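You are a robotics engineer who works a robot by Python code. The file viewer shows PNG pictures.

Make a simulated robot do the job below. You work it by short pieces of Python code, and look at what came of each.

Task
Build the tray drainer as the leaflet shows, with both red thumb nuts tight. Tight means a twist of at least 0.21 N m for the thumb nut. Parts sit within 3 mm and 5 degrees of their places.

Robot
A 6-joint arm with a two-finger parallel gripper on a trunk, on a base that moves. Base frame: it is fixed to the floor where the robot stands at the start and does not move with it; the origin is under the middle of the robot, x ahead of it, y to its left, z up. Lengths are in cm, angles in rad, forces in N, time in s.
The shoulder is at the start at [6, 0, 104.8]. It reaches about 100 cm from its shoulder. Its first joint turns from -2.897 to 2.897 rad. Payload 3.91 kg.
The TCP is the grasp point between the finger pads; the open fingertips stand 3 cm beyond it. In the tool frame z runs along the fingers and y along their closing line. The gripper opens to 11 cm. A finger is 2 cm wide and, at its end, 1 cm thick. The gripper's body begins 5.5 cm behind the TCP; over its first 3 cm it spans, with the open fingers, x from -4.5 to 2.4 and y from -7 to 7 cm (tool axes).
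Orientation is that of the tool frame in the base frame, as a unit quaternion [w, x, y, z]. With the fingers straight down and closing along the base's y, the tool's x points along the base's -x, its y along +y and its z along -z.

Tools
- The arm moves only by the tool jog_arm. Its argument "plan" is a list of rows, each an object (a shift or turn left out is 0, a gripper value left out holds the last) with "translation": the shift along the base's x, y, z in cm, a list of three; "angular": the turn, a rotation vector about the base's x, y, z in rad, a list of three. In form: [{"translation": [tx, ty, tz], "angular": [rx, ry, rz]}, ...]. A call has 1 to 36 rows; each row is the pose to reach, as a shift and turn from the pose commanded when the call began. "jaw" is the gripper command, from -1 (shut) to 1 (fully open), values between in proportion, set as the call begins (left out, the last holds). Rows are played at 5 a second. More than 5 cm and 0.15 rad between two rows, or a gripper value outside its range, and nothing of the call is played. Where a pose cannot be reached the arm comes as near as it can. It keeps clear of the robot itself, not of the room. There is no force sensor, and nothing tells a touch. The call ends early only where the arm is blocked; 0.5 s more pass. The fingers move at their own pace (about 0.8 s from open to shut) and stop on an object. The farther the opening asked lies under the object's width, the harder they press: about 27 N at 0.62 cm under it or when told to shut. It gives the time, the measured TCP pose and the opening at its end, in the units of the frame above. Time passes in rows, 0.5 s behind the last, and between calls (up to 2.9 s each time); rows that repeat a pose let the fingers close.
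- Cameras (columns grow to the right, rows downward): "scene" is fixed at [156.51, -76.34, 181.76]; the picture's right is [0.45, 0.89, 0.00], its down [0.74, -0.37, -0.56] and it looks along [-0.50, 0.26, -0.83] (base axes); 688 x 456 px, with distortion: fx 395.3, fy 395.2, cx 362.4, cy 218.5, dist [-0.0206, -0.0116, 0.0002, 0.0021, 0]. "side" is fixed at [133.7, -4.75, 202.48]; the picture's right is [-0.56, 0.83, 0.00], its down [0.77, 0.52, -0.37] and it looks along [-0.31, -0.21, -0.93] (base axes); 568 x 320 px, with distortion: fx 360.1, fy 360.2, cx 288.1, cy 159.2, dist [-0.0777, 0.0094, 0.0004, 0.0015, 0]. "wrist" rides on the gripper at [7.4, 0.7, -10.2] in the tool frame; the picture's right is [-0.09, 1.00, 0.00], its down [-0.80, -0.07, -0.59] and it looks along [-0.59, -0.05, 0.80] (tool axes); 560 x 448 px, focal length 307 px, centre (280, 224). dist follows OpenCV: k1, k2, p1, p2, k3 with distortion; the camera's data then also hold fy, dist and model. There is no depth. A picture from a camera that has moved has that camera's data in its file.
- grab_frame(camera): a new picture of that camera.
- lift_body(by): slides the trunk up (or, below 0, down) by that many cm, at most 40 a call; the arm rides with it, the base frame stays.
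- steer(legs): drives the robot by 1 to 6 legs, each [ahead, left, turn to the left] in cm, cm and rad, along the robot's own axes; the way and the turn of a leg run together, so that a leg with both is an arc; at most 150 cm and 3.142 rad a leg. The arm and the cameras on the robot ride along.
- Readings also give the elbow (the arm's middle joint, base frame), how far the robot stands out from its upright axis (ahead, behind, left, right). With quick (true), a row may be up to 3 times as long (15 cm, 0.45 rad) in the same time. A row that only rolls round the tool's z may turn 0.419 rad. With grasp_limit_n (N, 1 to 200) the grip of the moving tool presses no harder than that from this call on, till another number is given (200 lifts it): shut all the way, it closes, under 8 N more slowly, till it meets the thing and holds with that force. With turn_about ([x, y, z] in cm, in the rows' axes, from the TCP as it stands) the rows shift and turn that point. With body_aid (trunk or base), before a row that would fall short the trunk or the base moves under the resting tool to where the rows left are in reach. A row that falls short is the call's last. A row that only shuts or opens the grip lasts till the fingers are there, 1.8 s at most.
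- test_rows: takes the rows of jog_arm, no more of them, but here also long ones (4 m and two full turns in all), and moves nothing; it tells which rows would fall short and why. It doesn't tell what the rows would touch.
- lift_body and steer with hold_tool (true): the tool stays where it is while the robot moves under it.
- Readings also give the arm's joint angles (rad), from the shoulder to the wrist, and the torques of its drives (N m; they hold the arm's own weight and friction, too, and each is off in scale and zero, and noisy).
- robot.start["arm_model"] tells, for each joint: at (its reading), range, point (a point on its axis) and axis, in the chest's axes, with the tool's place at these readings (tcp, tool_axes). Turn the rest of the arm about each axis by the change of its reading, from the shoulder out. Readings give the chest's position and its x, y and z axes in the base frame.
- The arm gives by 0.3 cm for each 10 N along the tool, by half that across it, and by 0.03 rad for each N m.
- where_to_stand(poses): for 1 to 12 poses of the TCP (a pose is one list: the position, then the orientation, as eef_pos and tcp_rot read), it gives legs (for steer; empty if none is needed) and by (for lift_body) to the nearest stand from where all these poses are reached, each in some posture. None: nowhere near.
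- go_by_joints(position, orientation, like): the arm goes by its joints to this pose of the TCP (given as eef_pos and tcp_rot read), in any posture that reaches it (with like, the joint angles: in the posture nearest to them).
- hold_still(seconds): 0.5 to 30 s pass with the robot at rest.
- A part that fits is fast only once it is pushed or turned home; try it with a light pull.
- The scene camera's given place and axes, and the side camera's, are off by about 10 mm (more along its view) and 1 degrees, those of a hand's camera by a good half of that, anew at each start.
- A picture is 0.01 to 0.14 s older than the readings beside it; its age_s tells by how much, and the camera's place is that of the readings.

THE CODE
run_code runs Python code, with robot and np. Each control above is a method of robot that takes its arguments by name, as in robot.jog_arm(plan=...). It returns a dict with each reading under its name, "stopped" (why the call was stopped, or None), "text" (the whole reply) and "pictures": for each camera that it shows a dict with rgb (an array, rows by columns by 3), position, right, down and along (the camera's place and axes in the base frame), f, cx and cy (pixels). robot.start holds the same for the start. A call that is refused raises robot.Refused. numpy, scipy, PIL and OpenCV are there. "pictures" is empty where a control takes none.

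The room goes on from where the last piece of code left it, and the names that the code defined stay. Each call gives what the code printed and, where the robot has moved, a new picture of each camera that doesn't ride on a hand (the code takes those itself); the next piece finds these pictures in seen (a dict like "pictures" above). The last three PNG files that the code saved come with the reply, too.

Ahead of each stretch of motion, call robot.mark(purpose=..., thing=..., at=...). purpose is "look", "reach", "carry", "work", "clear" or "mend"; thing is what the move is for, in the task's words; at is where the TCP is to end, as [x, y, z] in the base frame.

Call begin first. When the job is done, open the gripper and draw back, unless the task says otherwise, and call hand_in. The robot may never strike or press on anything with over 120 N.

Request:
begin()

```text
The code runs in /workdir/runs/start0.
time_s: 0.0
eef_pos: [45.93, 20.61, 99.9]
tcp_rot: [0.0, -0.001, 1.0, 0.0]
finger_gap: 10.99
joint angles: [-0.623, 0.524, 0.0, 1.635, 0.0, 0.984, 0.623]
joint torques: [0.71, -15.83, -1.18, -6.78, -0.89, -0.02, 0.02]
elbow: [19.8, 9.8, 144.58]
trunk travel left (down, up): [-46.3, 7.7]
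robot x, y, heading: [-0.04, -0.1, 0.001]
stands out: [50.9, 28.0, 31.6, 28.0]
chest position: [0.11, 0.16, 104.81]
chest axes: [[1.0, 0.0, -0.0008], [0.0, 1.0, -0.0008], [0.0008, 0.0008, 1.0]]
at 0 s; pictures: scene, side
```

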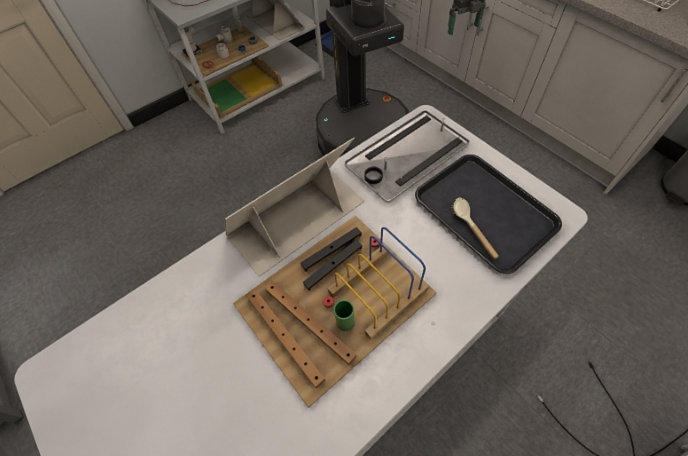

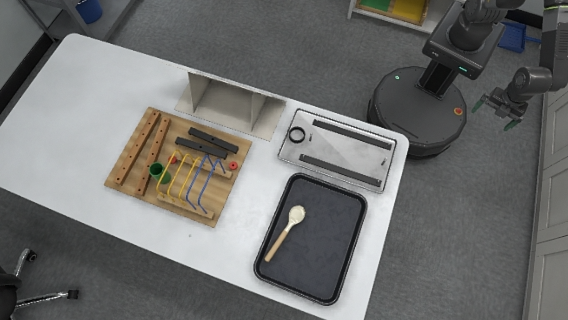

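```python
import json
from PIL import Image
print(robot.start.keys())
print(robot.start['text'])
print(robot.start['arm_model'])
for k,v in robot.start['pictures'].items():
    print(k,{a:b for a,b in v.items() if a!='rgb'})
def save(p,name,crop=None,s=3):
    im=Image.fromarray(p['rgb'] if isinstance(p,dict) else p)
    if crop: im=im.crop(crop)
    im=im.resize((int(im.width*s),int(im.height*s)),Image.LANCZOS)
    im.save(name)
P0=robot.start['pictures']
save(P0['scene'],'a.png',(200,90,600,420),3.5)
save(P0['side'],'b.png',(90,50,430,320),4)
w=robot.grab_frame(camera='wrist')
print(w['text'])
save(w['pictures']['wrist'],'c.png',None,2)
print([m for m in dir(robot) if not m.startswith('_')])
```

```text
dict_keys(['stopped', 'text', 'time_s', 'eef_pos', 'tcp_rot', 'finger_gap', 'joint angles', 'joint torques', 'elbow', 'trunk travel left (down, up)', 'robot x, y, heading', 'stands out', 'chest position', 'chest axes', 'pictures', 'arm_model'])
time_s: 0.0
eef_pos: [45.93, 20.61, 99.9]
tcp_rot: [0.0, -0.001, 1.0, 0.0]
finger_gap: 10.99
joint angles: [-0.623, 0.524, 0.0, 1.635, 0.0, 0.984, 0.623]
joint torques: [0.71, -15.83, -1.18, -6.78, -0.89, -0.02, 0.02]
elbow: [19.8, 9.8, 144.58]
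trunk travel left (down, up): [-46.3, 7.7]
robot x, y, heading: [-0.04, -0.1, 0.001]
stands out: [50.9, 28.0, 31.6, 28.0]
chest position: [0.11, 0.16, 104.81]
chest axes: [[1.0, 0.0, -0.0008], [0.0, 1.0, -0.0008], [0.0008, 0.0008, 1.0]]
{'at': [-0.62291, 0.52273, 0.0, 1.63502, 0.0, 0.98384, 0.62291], 'range': [[-2.86234, 2.86234], [-1.46608, 2.05949], [0.0, 0.0], [0.03491, 2.6529], [-2.86234, 2.86234], [-2.00713, 2.00713], [-3.00197, 3.00197]], 'point': [[5.93, -0.07, -17.98], [5.92, -0.08, 0.02], [11.14, 3.66, 11.2], [19.81, 9.88, 39.79], [25.36, 13.87, 29.25], [45.72, 20.48, 15.72], [45.73, 20.49, 8.72]], 'axis': [[0.0008, 0.0008, -1.0], [-0.5834, 0.8122, 0.0002], [0.0, 0.0, 0.0], [-0.5834, 0.8122, 0.0002], [0.6767, 0.4862, -0.5529], [-0.5834, 0.8122, 0.0002], [0.0008, 0.0008, -1.0]], 'slides': [False, False, False, False, False, False, False], 'tcp': [45.74, 20.5, -4.78], 'tool_axes': [[-1.0, 0.0, -0.0008], [0.0, 1.0, 0.0008], [0.0008, 0.0008, -1.0]]}
scene {'position': array([156.51, -76.34, 181.76]), 'right': array([0.4518, 0.8921, 0.    ]), 'down': array([ 0.7365, -0.373 , -0.5644]), 'along': array([-0.5035,  0.255 , -0.8255]), 'f': 395.3, 'cx': 362.4, 'cy': 218.5, 'fy': 395.2, 'dist': array([-0.0206, -0.0116,  0.0002,  0.0021,  0.    ]), 'model': 'radial', 'age_s': 0.082}
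wrist {'position': array([ 38.4 ,  21.37, 110.2 ]), 'right': array([ 8.800e-02,  9.961e-01, -6.000e-04]), 'down': array([ 0.8012, -0.0704,  0.5943]), 'along': array([ 0.5919, -0.0527, -0.8043]), 'f': 306.6, 'cx': 280.0, 'cy': 224.0, 'age_s': 0.073}
side {'position': array([133.7 ,  -4.75, 202.48]), 'right': array([-0.5643,  0.8256,  0.    ]), 'down': array([ 0.766 ,  0.5236, -0.3729]), 'along': array([-0.3079, -0.2104, -0.9279]), 'f': 360.1, 'cx': 288.1, 'cy': 159.2, 'fy': 360.2, 'dist': array([-0.0777,  0.0094,  0.0004,  0.0015,  0.    ]), 'model': 'radial', 'age_s': 0.064}
taken
['Refused', 'start']
at 0 s; pictures: a.png, b.png, c.png
```

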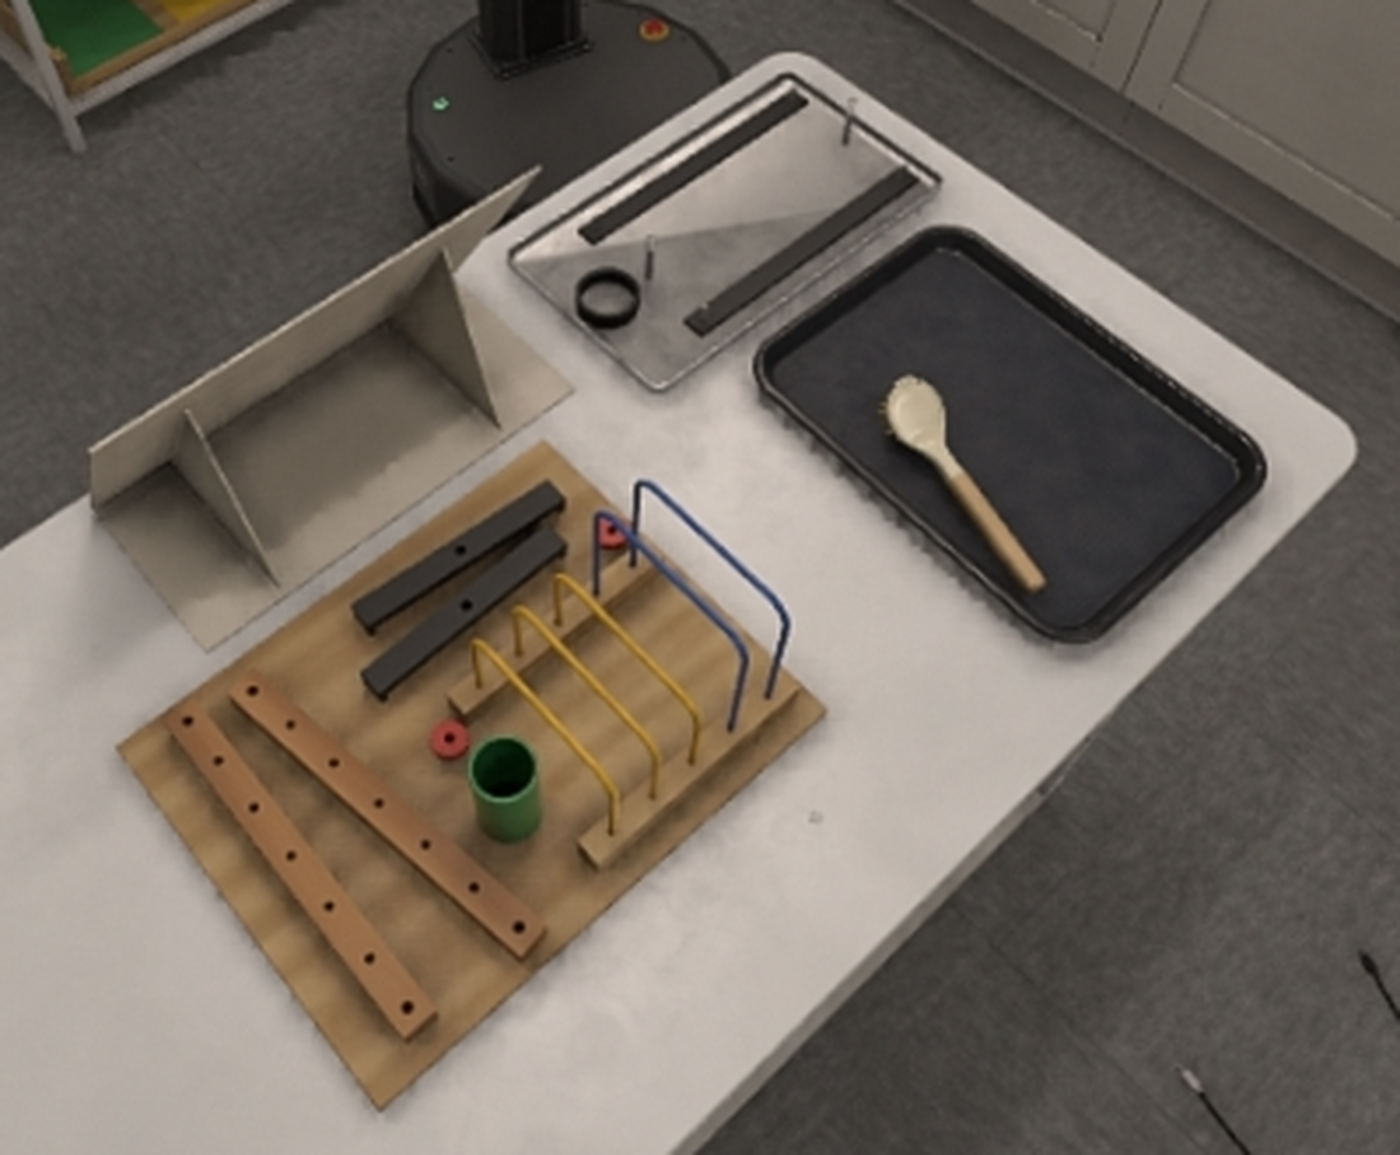

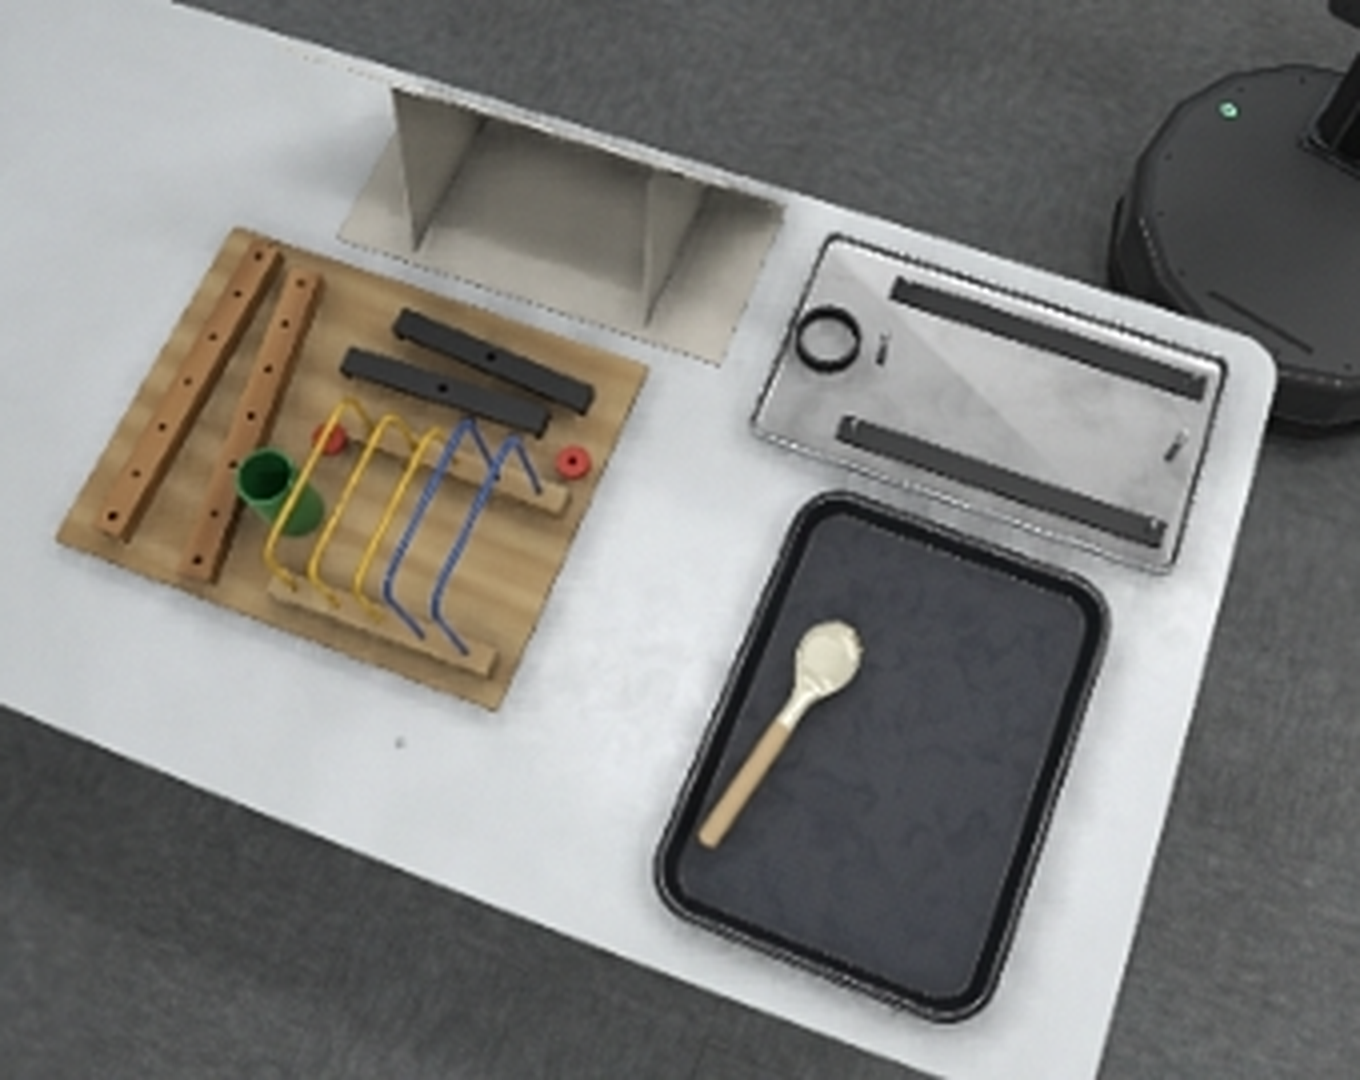

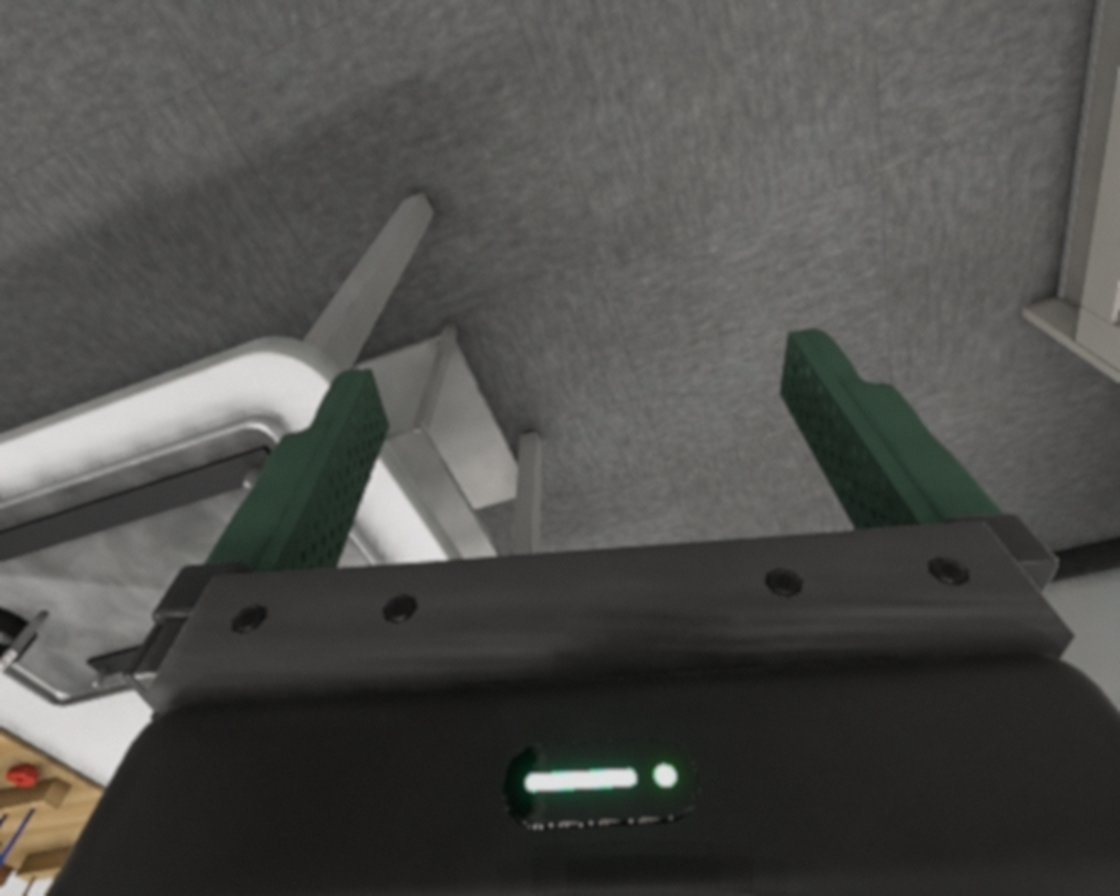

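```python
import cv2
from scipy.spatial.transform import Rotation as Rot
np.set_printoptions(precision=2,suppress=True,linewidth=150)
def Kd(p):
    K=np.array([[p['f'],0,p['cx']],[0,p.get('fy',p['f']),p['cy']],[0,0,1.]])
    d=np.array(p.get('dist',np.zeros(5)),float)
    return K,d
def Rc(p):
    R=np.array([p['right'],p['down'],p['along']],float).T
    u,s,vt=np.linalg.svd(R); return u@vt
def ray(p,uv):
    K,d=Kd(p)
    n=cv2.undistortPoints(np.array([[uv]],float),K,d)[0,0]
    v=Rc(p)@np.array([n[0],n[1],1.]); return np.array(p['position'],float),v/np.linalg.norm(v)
def proj(p,X):
    K,d=Kd(p); X=np.atleast_2d(np.array(X,float))
    Xc=(X-p['position'])@Rc(p)
    return cv2.projectPoints(Xc,np.zeros(3),np.zeros(3),K,d)[0][:,0,:]
def onz(p,uv,z):
    o,v=ray(p,uv); return o+v*(z-o[2])/v[2]
def tri(obs):
    A=np.zeros((3,3));b=np.zeros(3);rs=[]
    for p,uv in obs:
        o,v=ray(p,uv);M=np.eye(3)-np.outer(v,v);A+=M;b+=M@o;rs.append((o,M))
    X=np.linalg.solve(A,b)
    return X,[round(float(np.linalg.norm(M@(X-o))),2) for o,M in rs]
sc=lambda u,v:(200+(u+.5)/3.5-.5,90+(v+.5)/3.5-.5)
sd=lambda u,v:(90+(u+.5)/4-.5,50+(v+.5)/4-.5)
pairs={'board NE':((546,440),(648,364)),'board SE':((827,711),(498,711)),'board SW':((381,1109),(56,541)),'board NW':((117,748),(236,228)),
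'nut1':((611,530),(573,461)),'nut2':((449,738),(328,438)),'bar1':((460,550),(491,357)),'bar2':((466,604),(442,387)),
'ring':((608,294),(828,338)),'stand base1':((574,388),(720,365)),'stand base2':((207,651),(338,238)),'stand top1':((541,167),(783,208)),'standtop2':((91,451),(392,88)),
'railA1':((188,720),(258,257)),'railA7':((407,1007),(112,516)),'railB1':((252,690),(301,283)),'railB7':((519,927),(197,560)),'cup':((503,765),(264,474)),
'stud1 base':((648,279),(881,364)),'stud1 top':((651,237),(884,336)),'stud2 base':((846,143),(1168,459)),'stud2 top':((852,100),(1185,432)),'speck':((815,817),(400,743))}
for k,(a,b) in pairs.items():
    print(k,tri([(P0['scene'],sc(*a)),(P0['side'],sd(*b))]))
```

```text
board NE (array([ 95.16, -47.12,  83.43]), [0.54, 0.54])
board SE (array([127.49, -38.82,  82.79]), [0.85, 0.85])
board SW (array([138.35, -80.14,  84.21]), [0.87, 0.87])
board NW (array([106.13, -88.38,  83.94]), [0.54, 0.54])
nut1 (array([106.61, -46.65,  84.69]), [0.77, 0.77])
nut2 (array([117.35, -65.87,  85.21]), [0.78, 0.78])
bar1 (array([103.13, -58.61,  85.51]), [0.67, 0.67])
bar2 (array([107.98, -60.25,  85.84]), [0.69, 0.69])
ring (array([ 83.84, -34.94,  84.29]), [0.78, 0.78])
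stand base1 (array([ 90.98, -42.05,  82.57]), [0.82, 0.82])
stand base2 (array([101.19, -79.76,  83.33]), [0.58, 0.58])
stand top1 (array([ 82.72, -40.57, 101.26]), [1.28, 1.28])
standtop2 (array([ 87.8 , -81.32,  93.07]), [1.97, 1.97])
railA1 (array([107.78, -82.69,  86.56]), [0.6, 0.6])
railA7 (array([133.8 , -76.15,  86.51]), [0.81, 0.81])
railB1 (array([107.47, -77.66,  86.23]), [0.6, 0.6])
railB7 (array([132.39, -67.31,  86.22]), [0.83, 0.83])
cup (array([123.84, -64.23,  92.78]), [0.74, 0.74])
stud1 base (array([ 82.51, -29.91,  82.44]), [0.79, 0.79])
stud1 top (array([ 82.56, -29.96,  88.29]), [0.77, 0.77])
stud2 base (array([76.1 , -3.49, 83.17]), [0.83, 0.83])
stud2 top (array([75.63, -3.54, 88.5 ]), [0.8, 0.8])
speck (array([134.2 , -44.03,  82.52]), [0.96, 0.96])
at 0 s; pictures: none, as the robot has not moved
```

```python
def ortho(p,z,x0,x1,y0,y1,s,grid=10,th=0):
    # picture: up = +x, left = +y
    xs=np.arange(x1,x0,-1/s); ys=np.arange(y1,y0,-1/s)
    X,Y=np.meshgrid(xs,ys,indexing='ij')
    c,sn=np.cos(th),np.sin(th)
    Pw=np.stack([c*X-sn*Y,sn*X+c*Y,np.full_like(X,z)],-1).reshape(-1,3)
    K,d=Kd(p); Xc=(Pw-p['position'])@Rc(p)
    a=Xc[:,0]/Xc[:,2];b=Xc[:,1]/Xc[:,2];r2=a*a+b*b
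    f=1+d[0]*r2+d[1]*r2*r2
    u=K[0,0]*(a*f+2*d[2]*a*b+d[3]*(r2+2*a*a))+K[0,2];v=K[1,1]*(b*f+d[2]*(r2+2*b*b)+2*d[3]*a*b)+K[1,2]
    bad=(Xc[:,2]<=0)|(r2>2.5);u[bad]=-10
    im=cv2.remap(p['rgb'],u.reshape(X.shape).astype('f4'),v.reshape(X.shape).astype('f4'),cv2.INTER_CUBIC).copy()
    if grid:
        ov=im.copy()
        for x in np.arange(np.ceil(x0/grid)*grid,x1,grid):
            r=int(round((x1-x)*s)); cv2.line(ov,(0,r),(im.shape[1],r),(0,255,255),1); cv2.putText(im,'%g'%x,(2,r-2),0,.45,(255,255,0),1)
        for y in np.arange(np.ceil(y0/grid)*grid,y1,grid):
            r=int(round((y1-y)*s)); cv2.line(ov,(r,0),(r,im.shape[0]),(0,255,255),1); cv2.putText(im,'%g'%y,(r+2,12),0,.45,(255,255,0),1)
        im=cv2.addWeighted(im,.75,ov,.25,0)
    return im
Image.fromarray(ortho(P0['scene'],82.7,50,160,-160,30,7)).save('a.png')
Image.fromarray(ortho(P0['side'],82.7,50,160,-160,30,7)).save('b.png')
Image.fromarray(np.hstack([ortho(P0['scene'],0,-120,160,-200,120,2.5,20),ortho(P0['side'],0,-120,160,-200,120,2.5,20)])).save('c.png')
```

```text
at 0 s; pictures: a.png, b.png, c.png
```

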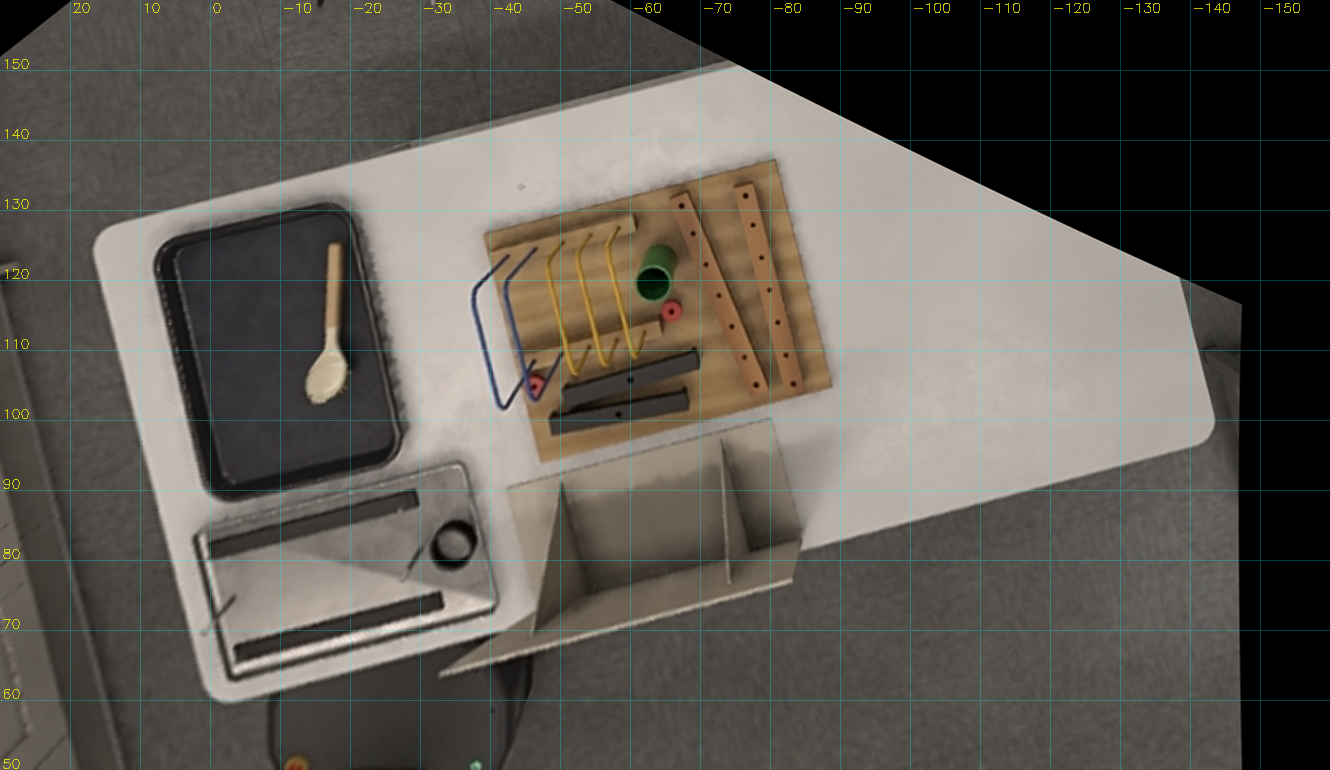

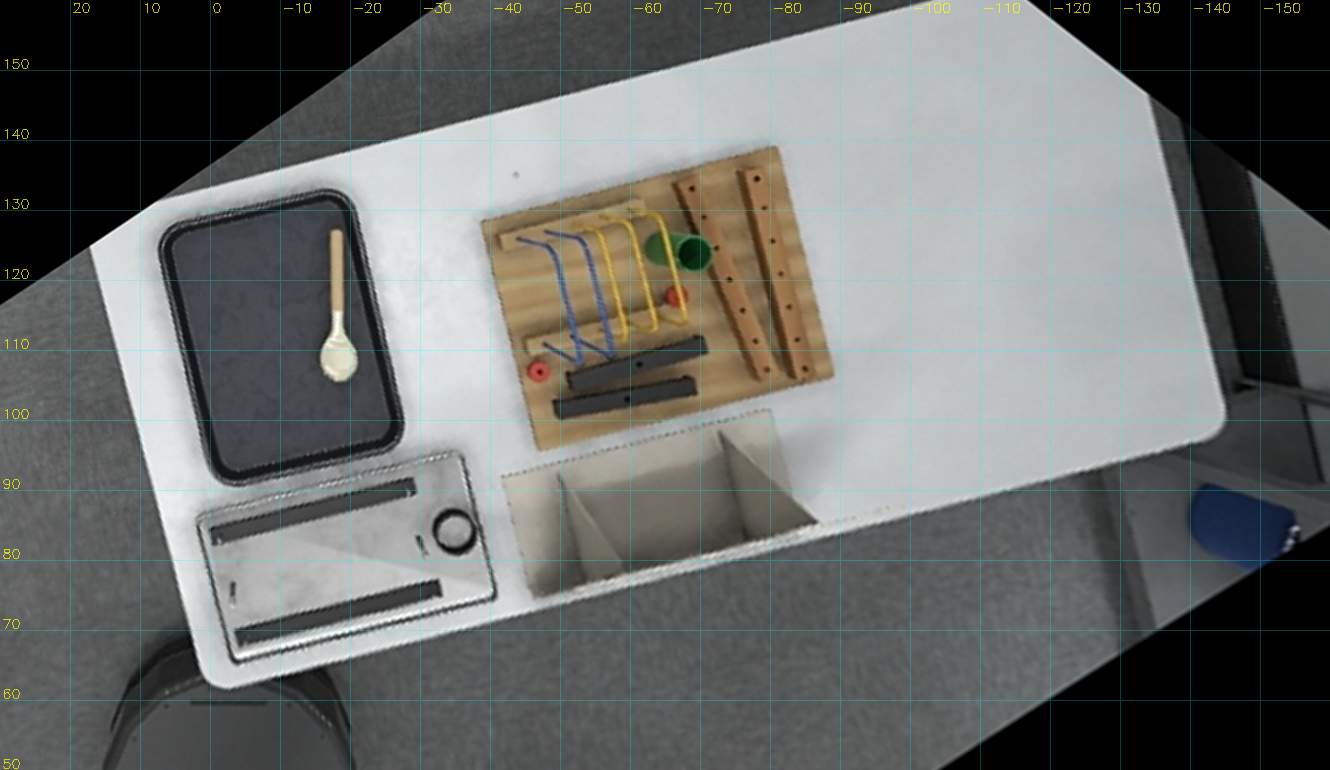

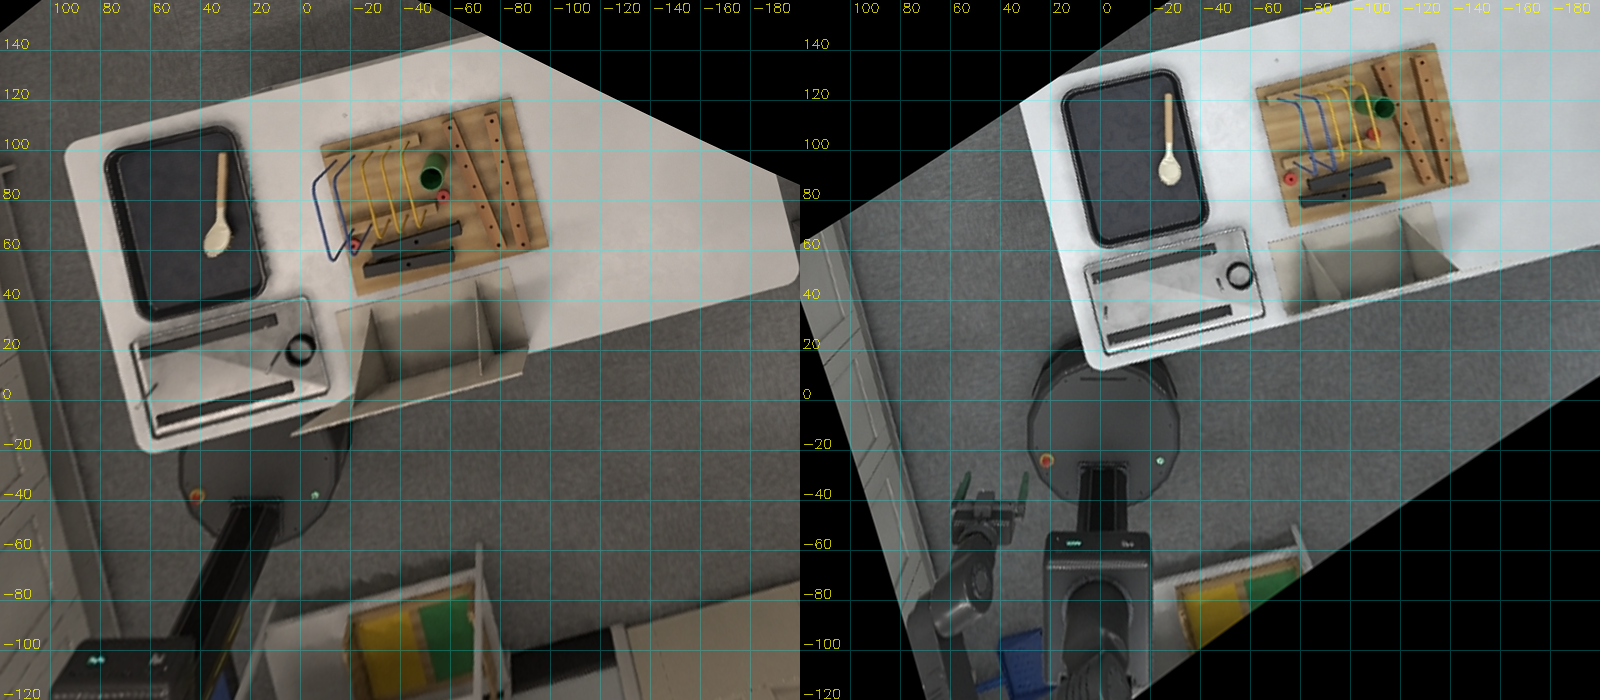

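```python
from scipy.optimize import least_squares
TH=np.radians(14.7)
RT=Rot.from_euler('z',TH).as_matrix()
T2B=lambda p: np.array(p,float)@RT.T
B2T=lambda p: np.array(p,float)@RT
R0=np.diag([-1.,1,-1])
def ori(yaw=0,pitch=0):
    # yaw in table frame (deg), pitch: fingers lean away from the camera side (deg)
    return Rot.from_euler('z',TH+np.radians(yaw)).as_matrix()@Rot.from_euler('y',-np.radians(pitch)).as_matrix()@R0
def q2R(q): return Rot.from_quat([q[1],q[2],q[3],q[0]]).as_matrix()
def R2q(R):
    q=Rot.from_matrix(R).as_quat(); return [float(q[3]),float(q[0]),float(q[1]),float(q[2])]
AM=robot.start['arm_model']
def fk(q,pts=False):
    R=np.eye(3);t=np.zeros(3);out=[]
    for i in range(7):
        a=np.array(AM['axis'][i]);p=np.array(AM['point'][i]); out.append(R@p+t)
        if np.linalg.norm(a)<.5: continue
        Ri=Rot.from_rotvec(a/np.linalg.norm(a)*(q[i]-AM['at'][i])).as_matrix()
        t=R@(p-Ri@p)+t;R=R@Ri
    r=(R@np.array(AM['tcp'])+t,R@np.array(AM['tool_axes']).T)
    return r+(out,) if pts else r
print(fk(robot.start['joint angles']))
idx=[0,1,3,4,5,6]
def ik(P,R,chestp,chestR,q0):
    Pc=chestR.T@(P-chestp);Rc_=chestR.T@R
    def f(x):
        q=np.zeros(7);q[idx]=x;p,r=fk(q)
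        return np.r_[p-Pc,20*Rot.from_matrix(r@Rc_.T).as_rotvec()]
    s=least_squares(f,np.array(q0)[idx]);q=np.zeros(7);q[idx]=s.x
    return q,round(float(np.linalg.norm(s.fun)),2)
q0=robot.start['joint angles']
for k,(a,b) in pairs.items():
    print(k,B2T(tri([(P0['scene'],sc(*a)),(P0['side'],sd(*b))])[0]))
for st in [(30,-66),(30,-72)]:
    cp=T2B([st[0],st[1],104.8]);print(st)
    for nm,p,y in [('rail',(97,-107,87),0),('rail hi',(97,-107,108),0),('cup',(103.5,-93.5,90),0),('cup hi',(103.5,-93.5,108),0),('hoop',(100,-80,108),0),('stud2',(72.7,-22.6,88),0),('stud1',(72.3,-50,88),0),('railN',(64,-36,87),90),('railN',(64,-36,87),-90)]:
        print('  ',nm,ik(T2B(p),ori(y),cp,RT,q0))
for u in (-5,0,5,10):
    print(u,ik(T2B((54.4,-83,102.5)),ori(0,46),T2B([u,-68,104.8]),RT,q0))
```

```text
(array([45.73, 20.5 , -4.84]), array([[-1.,  0., -0.],
       [-0.,  1., -0.],
       [ 0., -0., -1.]]))
board NE [ 80.09 -69.73  83.43]
board SE [113.47 -69.9   82.79]
board SW [ 113.49 -112.63   84.21]
board NW [  80.22 -112.42   83.94]
nut1 [ 91.28 -72.18  84.69]
nut2 [ 96.79 -93.49  85.21]
bar1 [ 84.89 -82.86  85.51]
bar2 [ 89.16 -85.68  85.84]
ring [ 72.23 -55.07  84.29]
stand base1 [ 77.33 -63.76  82.57]
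stand base2 [  77.64 -102.83   83.33]
stand top1 [ 69.71 -60.23 101.26]
standtop2 [  64.29 -100.94   93.07]
railA1 [  83.27 -107.34   86.56]
railA7 [ 110.1  -107.61   86.51]
railB1 [  84.24 -102.39   86.23]
railB7 [110.97 -98.7   86.22]
cup [103.49 -93.55  92.78]
stud1 base [ 72.22 -49.87  82.44]
stud1 top [ 72.26 -49.93  88.29]
stud2 base [ 72.72 -22.68  83.17]
stud2 top [ 72.26 -22.61  88.5 ]
speck [118.63 -76.64  82.52]
(30, -66)
   rail (array([ 0.5 ,  1.28,  0.  ,  0.55, -0.  ,  1.3 , -0.5 ]), 0.0)
   rail hi (array([ 0.5 ,  1.14,  0.  ,  0.27, -0.  ,  1.74, -0.5 ]), 0.0)
   cup (array([ 0.3 ,  1.23,  0.  ,  0.58, -0.  ,  1.33, -0.3 ]), 0.0)
   cup hi (array([ 0.3 ,  1.11,  0.  ,  0.32, -0.  ,  1.71, -0.3 ]), 0.0)
   hoop (array([ 0.11,  0.87,  0.  ,  0.78, -0.  ,  1.49, -0.11]), 0.0)
   stud2 (array([-0.98,  0.93,  0.  ,  1.31,  0.  ,  0.91,  0.98]), 0.0)
   stud1 (array([-0.58,  0.69,  0.  ,  1.87, -0.  ,  0.59,  0.58]), 0.0)
   railN (array([-0.98,  0.73,  0.  ,  1.83,  0.  ,  0.59, -0.59]), 0.0)
   railN (array([-0.98,  0.73,  0.  ,  1.83,  0.  ,  0.59,  2.55]), 0.0)
(30, -72)
   rail (array([ 0.43,  1.2 ,  0.  ,  0.74, -0.  ,  1.2 , -0.43]), 0.0)
   rail hi (array([ 0.43,  1.01,  0.  ,  0.51, -0.  ,  1.62, -0.43]), 0.0)
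   cup (array([ 0.21,  1.17,  0.  ,  0.7 , -0.  ,  1.27, -0.21]), 0.0)
   cup hi (array([ 0.21,  1.03,  0.  ,  0.47, -0.  ,  1.64, -0.21]), 0.0)
   hoop (array([ 0.02,  0.85,  0.  ,  0.82, -0.  ,  1.47, -0.02]), 0.0)
   stud2 (array([-1.04,  1.01,  0.  ,  1.13,  0.  ,  1.  ,  1.04]), 0.0)
   stud1 (array([-0.7 ,  0.72,  0.  ,  1.78, -0.  ,  0.64,  0.7 ]), 0.0)
   railN (array([-1.05,  0.78,  0.  ,  1.69,  0.  ,  0.67, -0.52]), 0.0)
   railN (array([-1.05,  0.78,  0.  ,  1.69,  0.  ,  0.67,  2.62]), 0.0)
-5 (array([ 0.25,  0.51,  0.  ,  1.65,  0.77,  0.26, -0.93]), 0.0)
0 (array([ 0.31,  0.43,  0.  ,  1.76,  0.92,  0.28, -1.12]), 0.0)
5 (array([ 0.38,  0.35,  0.  ,  1.87,  1.05,  0.31, -1.3 ]), 0.0)
10 (array([ 0.46,  0.26,  0.  ,  1.97,  1.14,  0.36, -1.45]), 0.0)
at 0 s; pictures: none, as the robot has not moved
```

```python
from scipy.spatial.transform import Slerp
class S: pass
G=S(); G.r=robot.start; G.pics=[]
def sync(r=None):
    r=r or G.r
    G.p=np.array(r['eef_pos'],float); G.R=q2R(r['tcp_rot'])
sync()
def yawof(R):
    x=RT.T@(-R[:,0]); return np.degrees(np.arctan2(x[1],x[0]))
def rep(r):
    G.r=r
    R=q2R(r['tcp_rot'])
    print('t',r['time_s'],'TCP(T)',B2T(r['eef_pos']),'cmd',B2T(G.p),'yaw %.1f'%yawof(R),'zaxis',np.round(RT.T@R[:,2],3).tolist(),'gap',r['finger_gap'],'stop',r['stopped'])
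    print('   q',r['joint angles'],'tq',r['joint torques'])
def leg_to(u,v,head=TH):
    x,y,h=G.r['robot x, y, heading']
    d=T2B([u,v,0])[:2]-[x,y]; c,s=np.cos(h),np.sin(h); d=np.array([c*d[0]+s*d[1],-s*d[0]+c*d[1]])
    t=head-h
    V=np.eye(2) if abs(t)<1e-4 else np.array([[np.sin(t)/t,-(1-np.cos(t))/t],[(1-np.cos(t))/t,np.sin(t)/t]])
    a=np.linalg.solve(V,d); return [float(a[0]),float(a[1]),float(t)]
def rows_for(wps,p0,Rs,step=4.0,astep=0.13):
    # wps: list of (pos in table frame, R or None, optional step)
    rows=[];pp,Rp=p0,Rs
    for w in wps:
        p=T2B(w[0]);R=Rp if w[1] is None else w[1]; st=w[2] if len(w)>2 else step
        rv=Rot.from_matrix(R@Rp.T).as_rotvec()
        n=max(1,int(np.ceil(np.linalg.norm(p-pp)/st-1e-6)),int(np.ceil(np.linalg.norm(rv)/astep-1e-6)))
        for i in range(1,n+1):
            pi=pp+(p-pp)*i/n;Ri=Rot.from_rotvec(rv*i/n).as_matrix()@Rp
            rows.append((pi,Ri))
        pp,Rp=p,R
    return rows
def mkplan(rows):
    return [{'translation':[float(x) for x in p-G.p],'angular':[float(x) for x in Rot.from_matrix(R@G.R.T).as_rotvec()]} for p,R in rows]
def play(rows,**kw):
    assert len(rows)<=36,len(rows)
    r=robot.jog_arm(plan=mkplan(rows),**kw)
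    G.p,G.R=rows[-1][0].copy(),rows[-1][1].copy()
    rep(r)
    if r['stopped']: print(r['text']); sync(r)
    return r
def move(wps,step=4.0,astep=0.13,**kw):
    return play(rows_for(wps,G.p,G.R,step,astep),**kw)
def wr(name=None,s=2,crop=None):
    r=robot.grab_frame(camera='wrist');p=r['pictures']['wrist']
    p['tcp']=np.array(G.r['eef_pos'],float);p['Rt']=q2R(G.r['tcp_rot']);p['gap']=G.r['finger_gap']
    G.pics.append(p)
    if name: save(p,name,crop,s)
    print('pic',len(G.pics)-1)
    return p
robot.mark(purpose='look',thing='leaflet',at=[float(x) for x in T2B((57.5,-83,103.6))])
L=leg_to(-2,-72);print(L)
r=robot.steer(legs=[L]);sync(r);rep(r);print(r['text'])
print(B2T(list(r['robot x, y, heading'][:2])+[0]))
p=wr('a.png')
print(robot.test_rows(plan=mkplan(rows_for([((57.5,-83,103.6),ori(0,35))],G.p,G.R)))['text'])
```

```text
[7.263834252581877, -71.76896899358503, 0.2555634000431664]
t 4.0 TCP(T) [ 43.73 -52.4   99.88] cmd [ 43.73 -52.4   99.88] yaw 0.2 zaxis [-0.002, -0.002, -1.0] gap 10.99 stop None
   q [-0.623, 0.524, 0.0, 1.634, 0.0, 0.984, 0.623] tq [0.17, -15.94, -1.07, -6.69, -0.98, 0.1, 0.06]
time_s: 4.0
eef_pos: [55.6, -39.59, 99.88]
tcp_rot: [-0.001, -0.13, 0.992, -0.001]
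finger_gap: 10.99
joint angles: [-0.623, 0.524, 0.0, 1.634, 0.0, 0.984, 0.623]
joint torques: [0.17, -15.94, -1.07, -6.69, -0.98, 0.1, 0.06]
elbow: [33.35, -56.41, 144.68]
trunk travel left (down, up): [-46.3, 7.7]
robot x, y, heading: [16.45, -71.58, 0.259]
stands out: [50.9, 28.0, 31.7, 28.0]
chest position: [16.56, -71.14, 104.73]
chest axes: [[0.9665, 0.2567, -0.0007], [-0.2567, 0.9665, -0.0012], [0.0003, 0.0014, 1.0]]
[ -2.25 -73.41   0.  ]
pic 0
every row is in reach
at 4 s; pictures: scene, side, a.png
```

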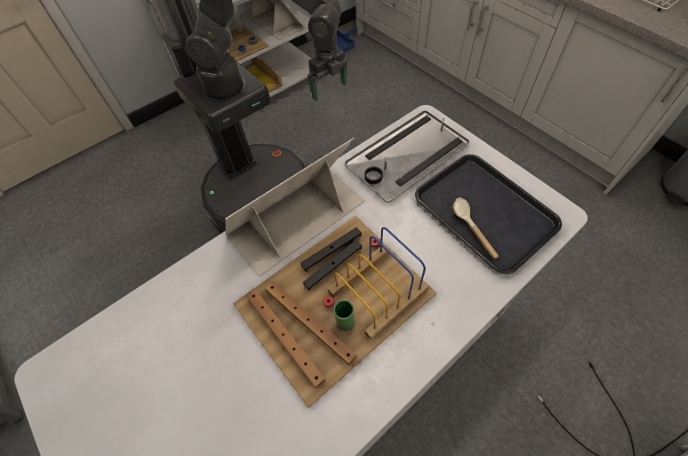

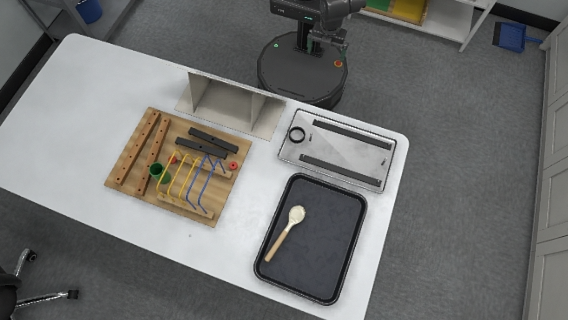

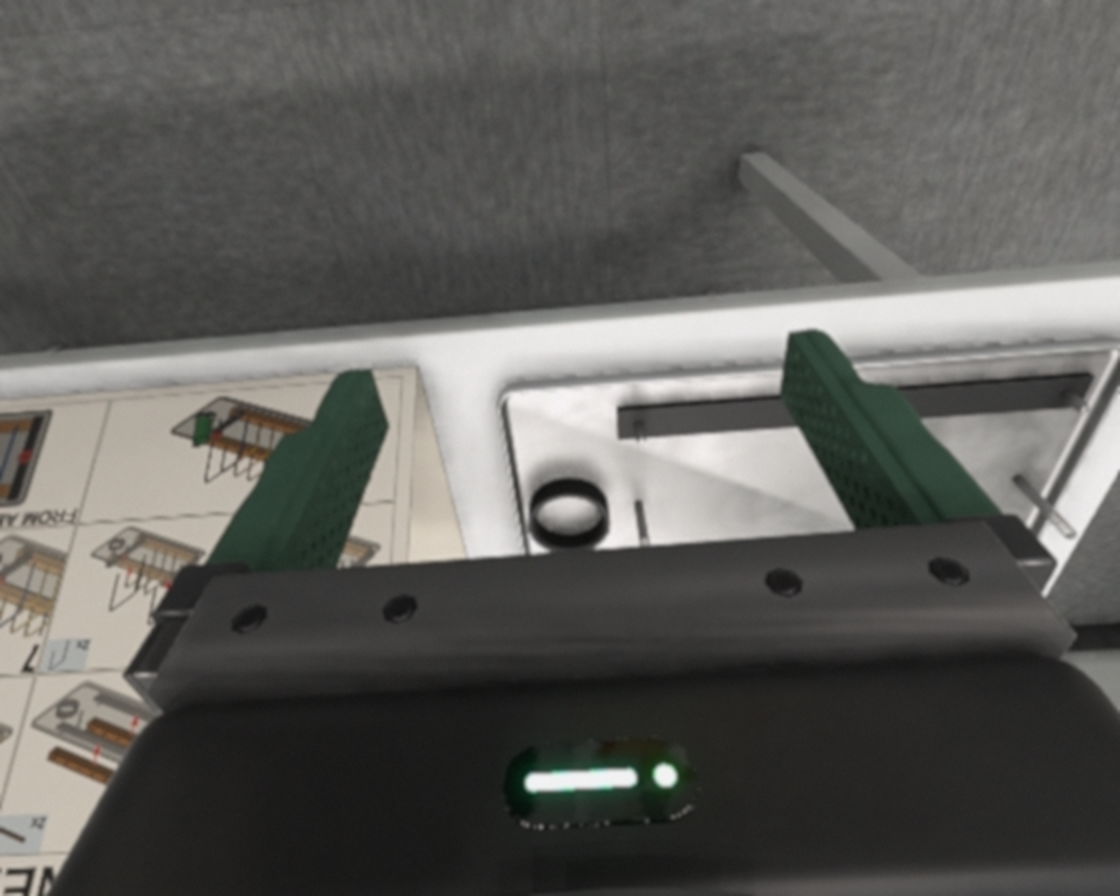

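```python
move([((57.0,-83,104.0),ori(0,37))])
p=wr()
Image.fromarray(p['rgb'][::-1,::-1][110:]).resize((1680,1014),Image.LANCZOS).save('a.png')
```

```text
t 7.0 TCP(T) [ 56.95 -83.11 103.96] cmd [ 57. -83. 104.] yaw 0.3 zaxis [0.602, -0.002, -0.798] gap 10.99 stop None
   q [0.091, 0.463, 0.0, 1.7, 0.157, 0.337, -0.222] tq [0.84, -15.73, -1.27, -7.56, -0.75, -0.54, 0.08]
pic 1
at 7 s; pictures: scene, side, a.png
```

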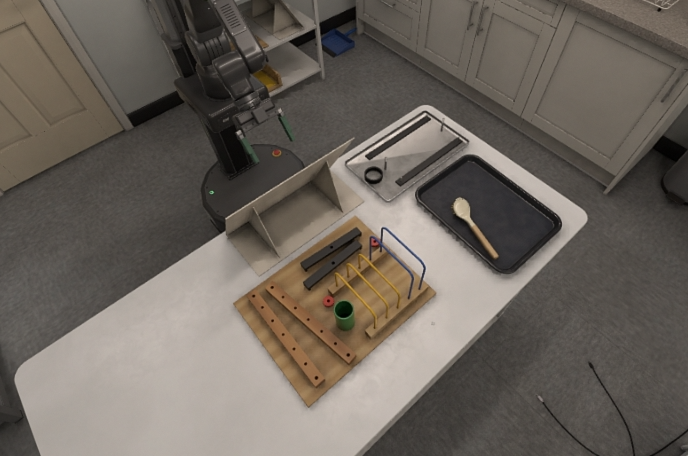

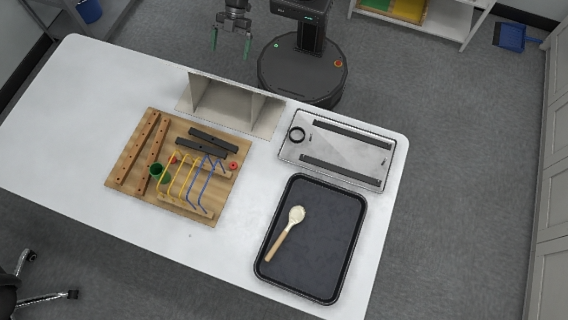

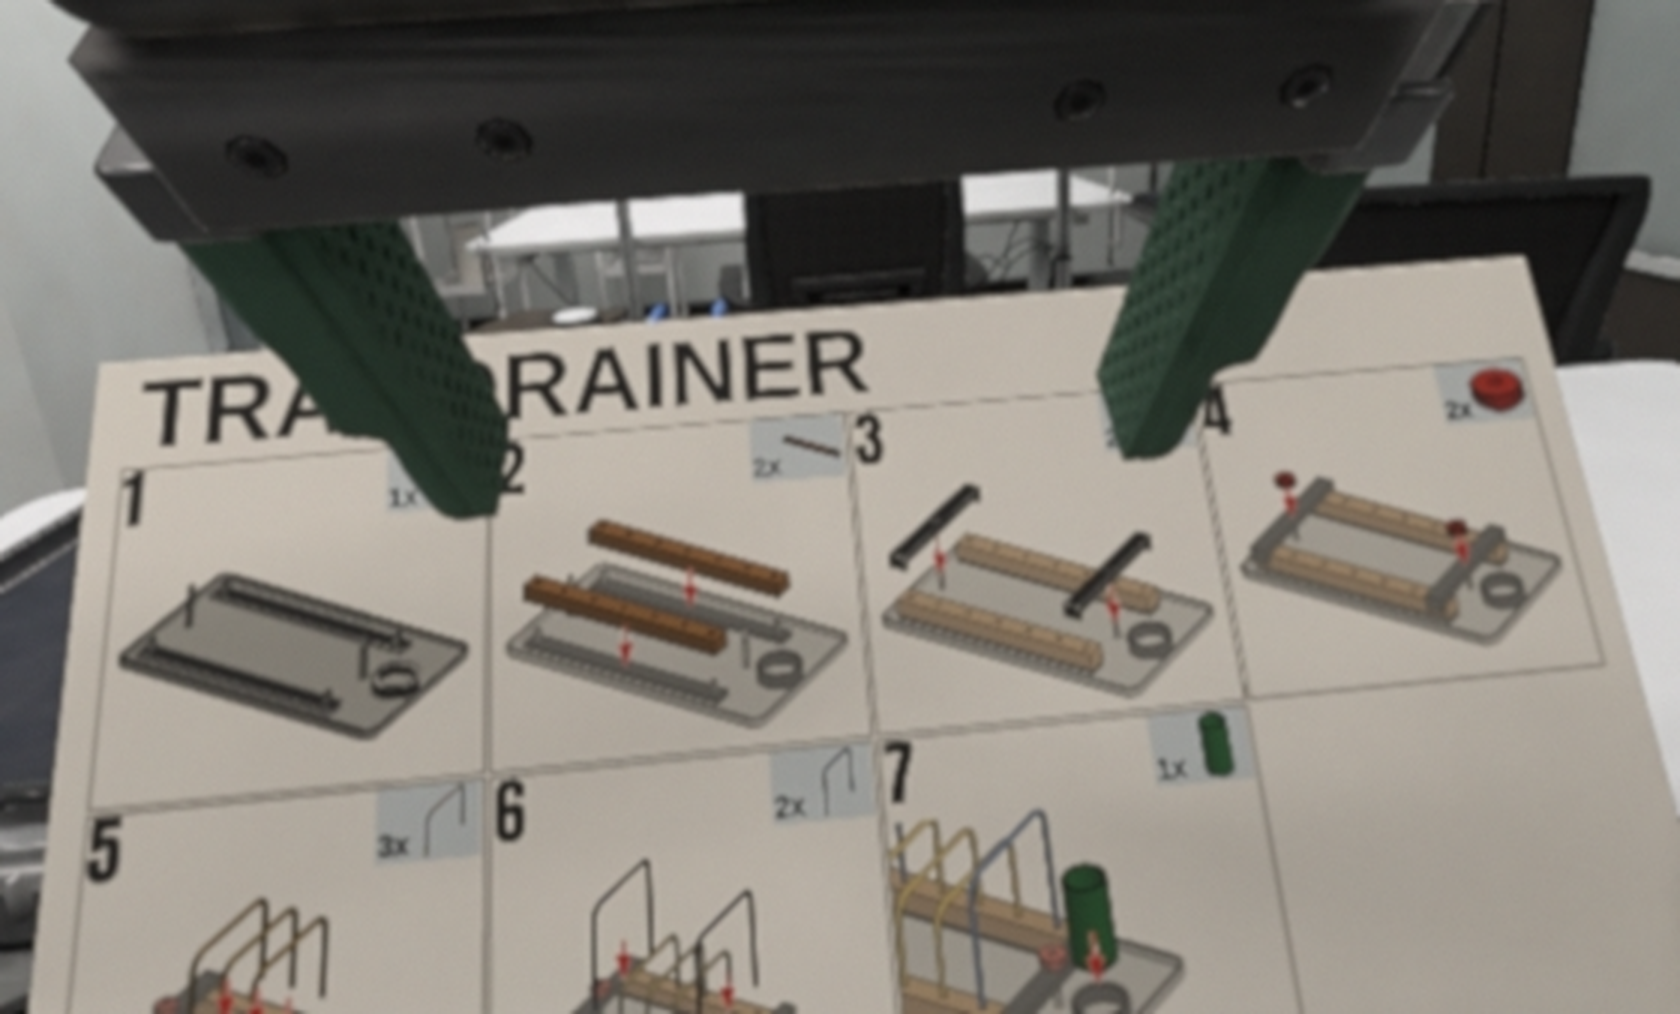

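```python
f1=lambda u,v:(559-((u+.5)/3-.5),447-(110+(v+.5)/3-.5))
f0=lambda u,v:((u+.5)/2-.5,(v+.5)/2-.5)
p1=G.pics[1];p0=G.pics[0]
TL,e=tri([(p1,f1(100,365)),(P0['scene'],sc(541,167))]);print(B2T(TL),e)
TR,e=tri([(p1,f1(1526,256)),(P0['scene'],sc(91,451))]);print(B2T(TR),e)
print(B2T(onz(p0,f0(415,366),82.7)))
TL=B2T(TL);TR=B2T(TR);BL=B2T(onz(p0,f0(415,366),82.7))
def planeimg(p,O,ex,ey,w,h,s):
    a,b=np.meshgrid(np.arange(0,w,1/s),np.arange(0,h,1/s))
    X=T2B(O+a[...,None]*ex+b[...,None]*ey).reshape(-1,3)
    Xc=(X-p['position'])@Rc(p);K,d=Kd(p)
    u=(K[0,0]*Xc[:,0]/Xc[:,2]+K[0,2]).reshape(a.shape);v=(K[1,1]*Xc[:,1]/Xc[:,2]+K[1,2]).reshape(a.shape)
    return cv2.remap(p['rgb'],u.astype('f4'),v.astype('f4'),cv2.INTER_CUBIC)
ex=np.array([0,-1.,0]);ey=BL-TL;ey[1]=0;H=np.linalg.norm(ey);ey/=H;print(H,ey)
Image.fromarray(planeimg(p1,TL,ex,ey,40,H+1,35)).save('a.png')
Image.fromarray(planeimg(p0,TL,ex,ey,25,H+1,35)).save('b.png')
```

```text
[ 70.11 -62.36 102.08] [1.56, 1.56]
[  68.53 -102.7   101.82] [0.31, 0.31]
[ 50.78 -60.31  82.7 ]
27.373702636115738 [-0.71  0.   -0.71]
at 7 s; pictures: a.png, b.png
```

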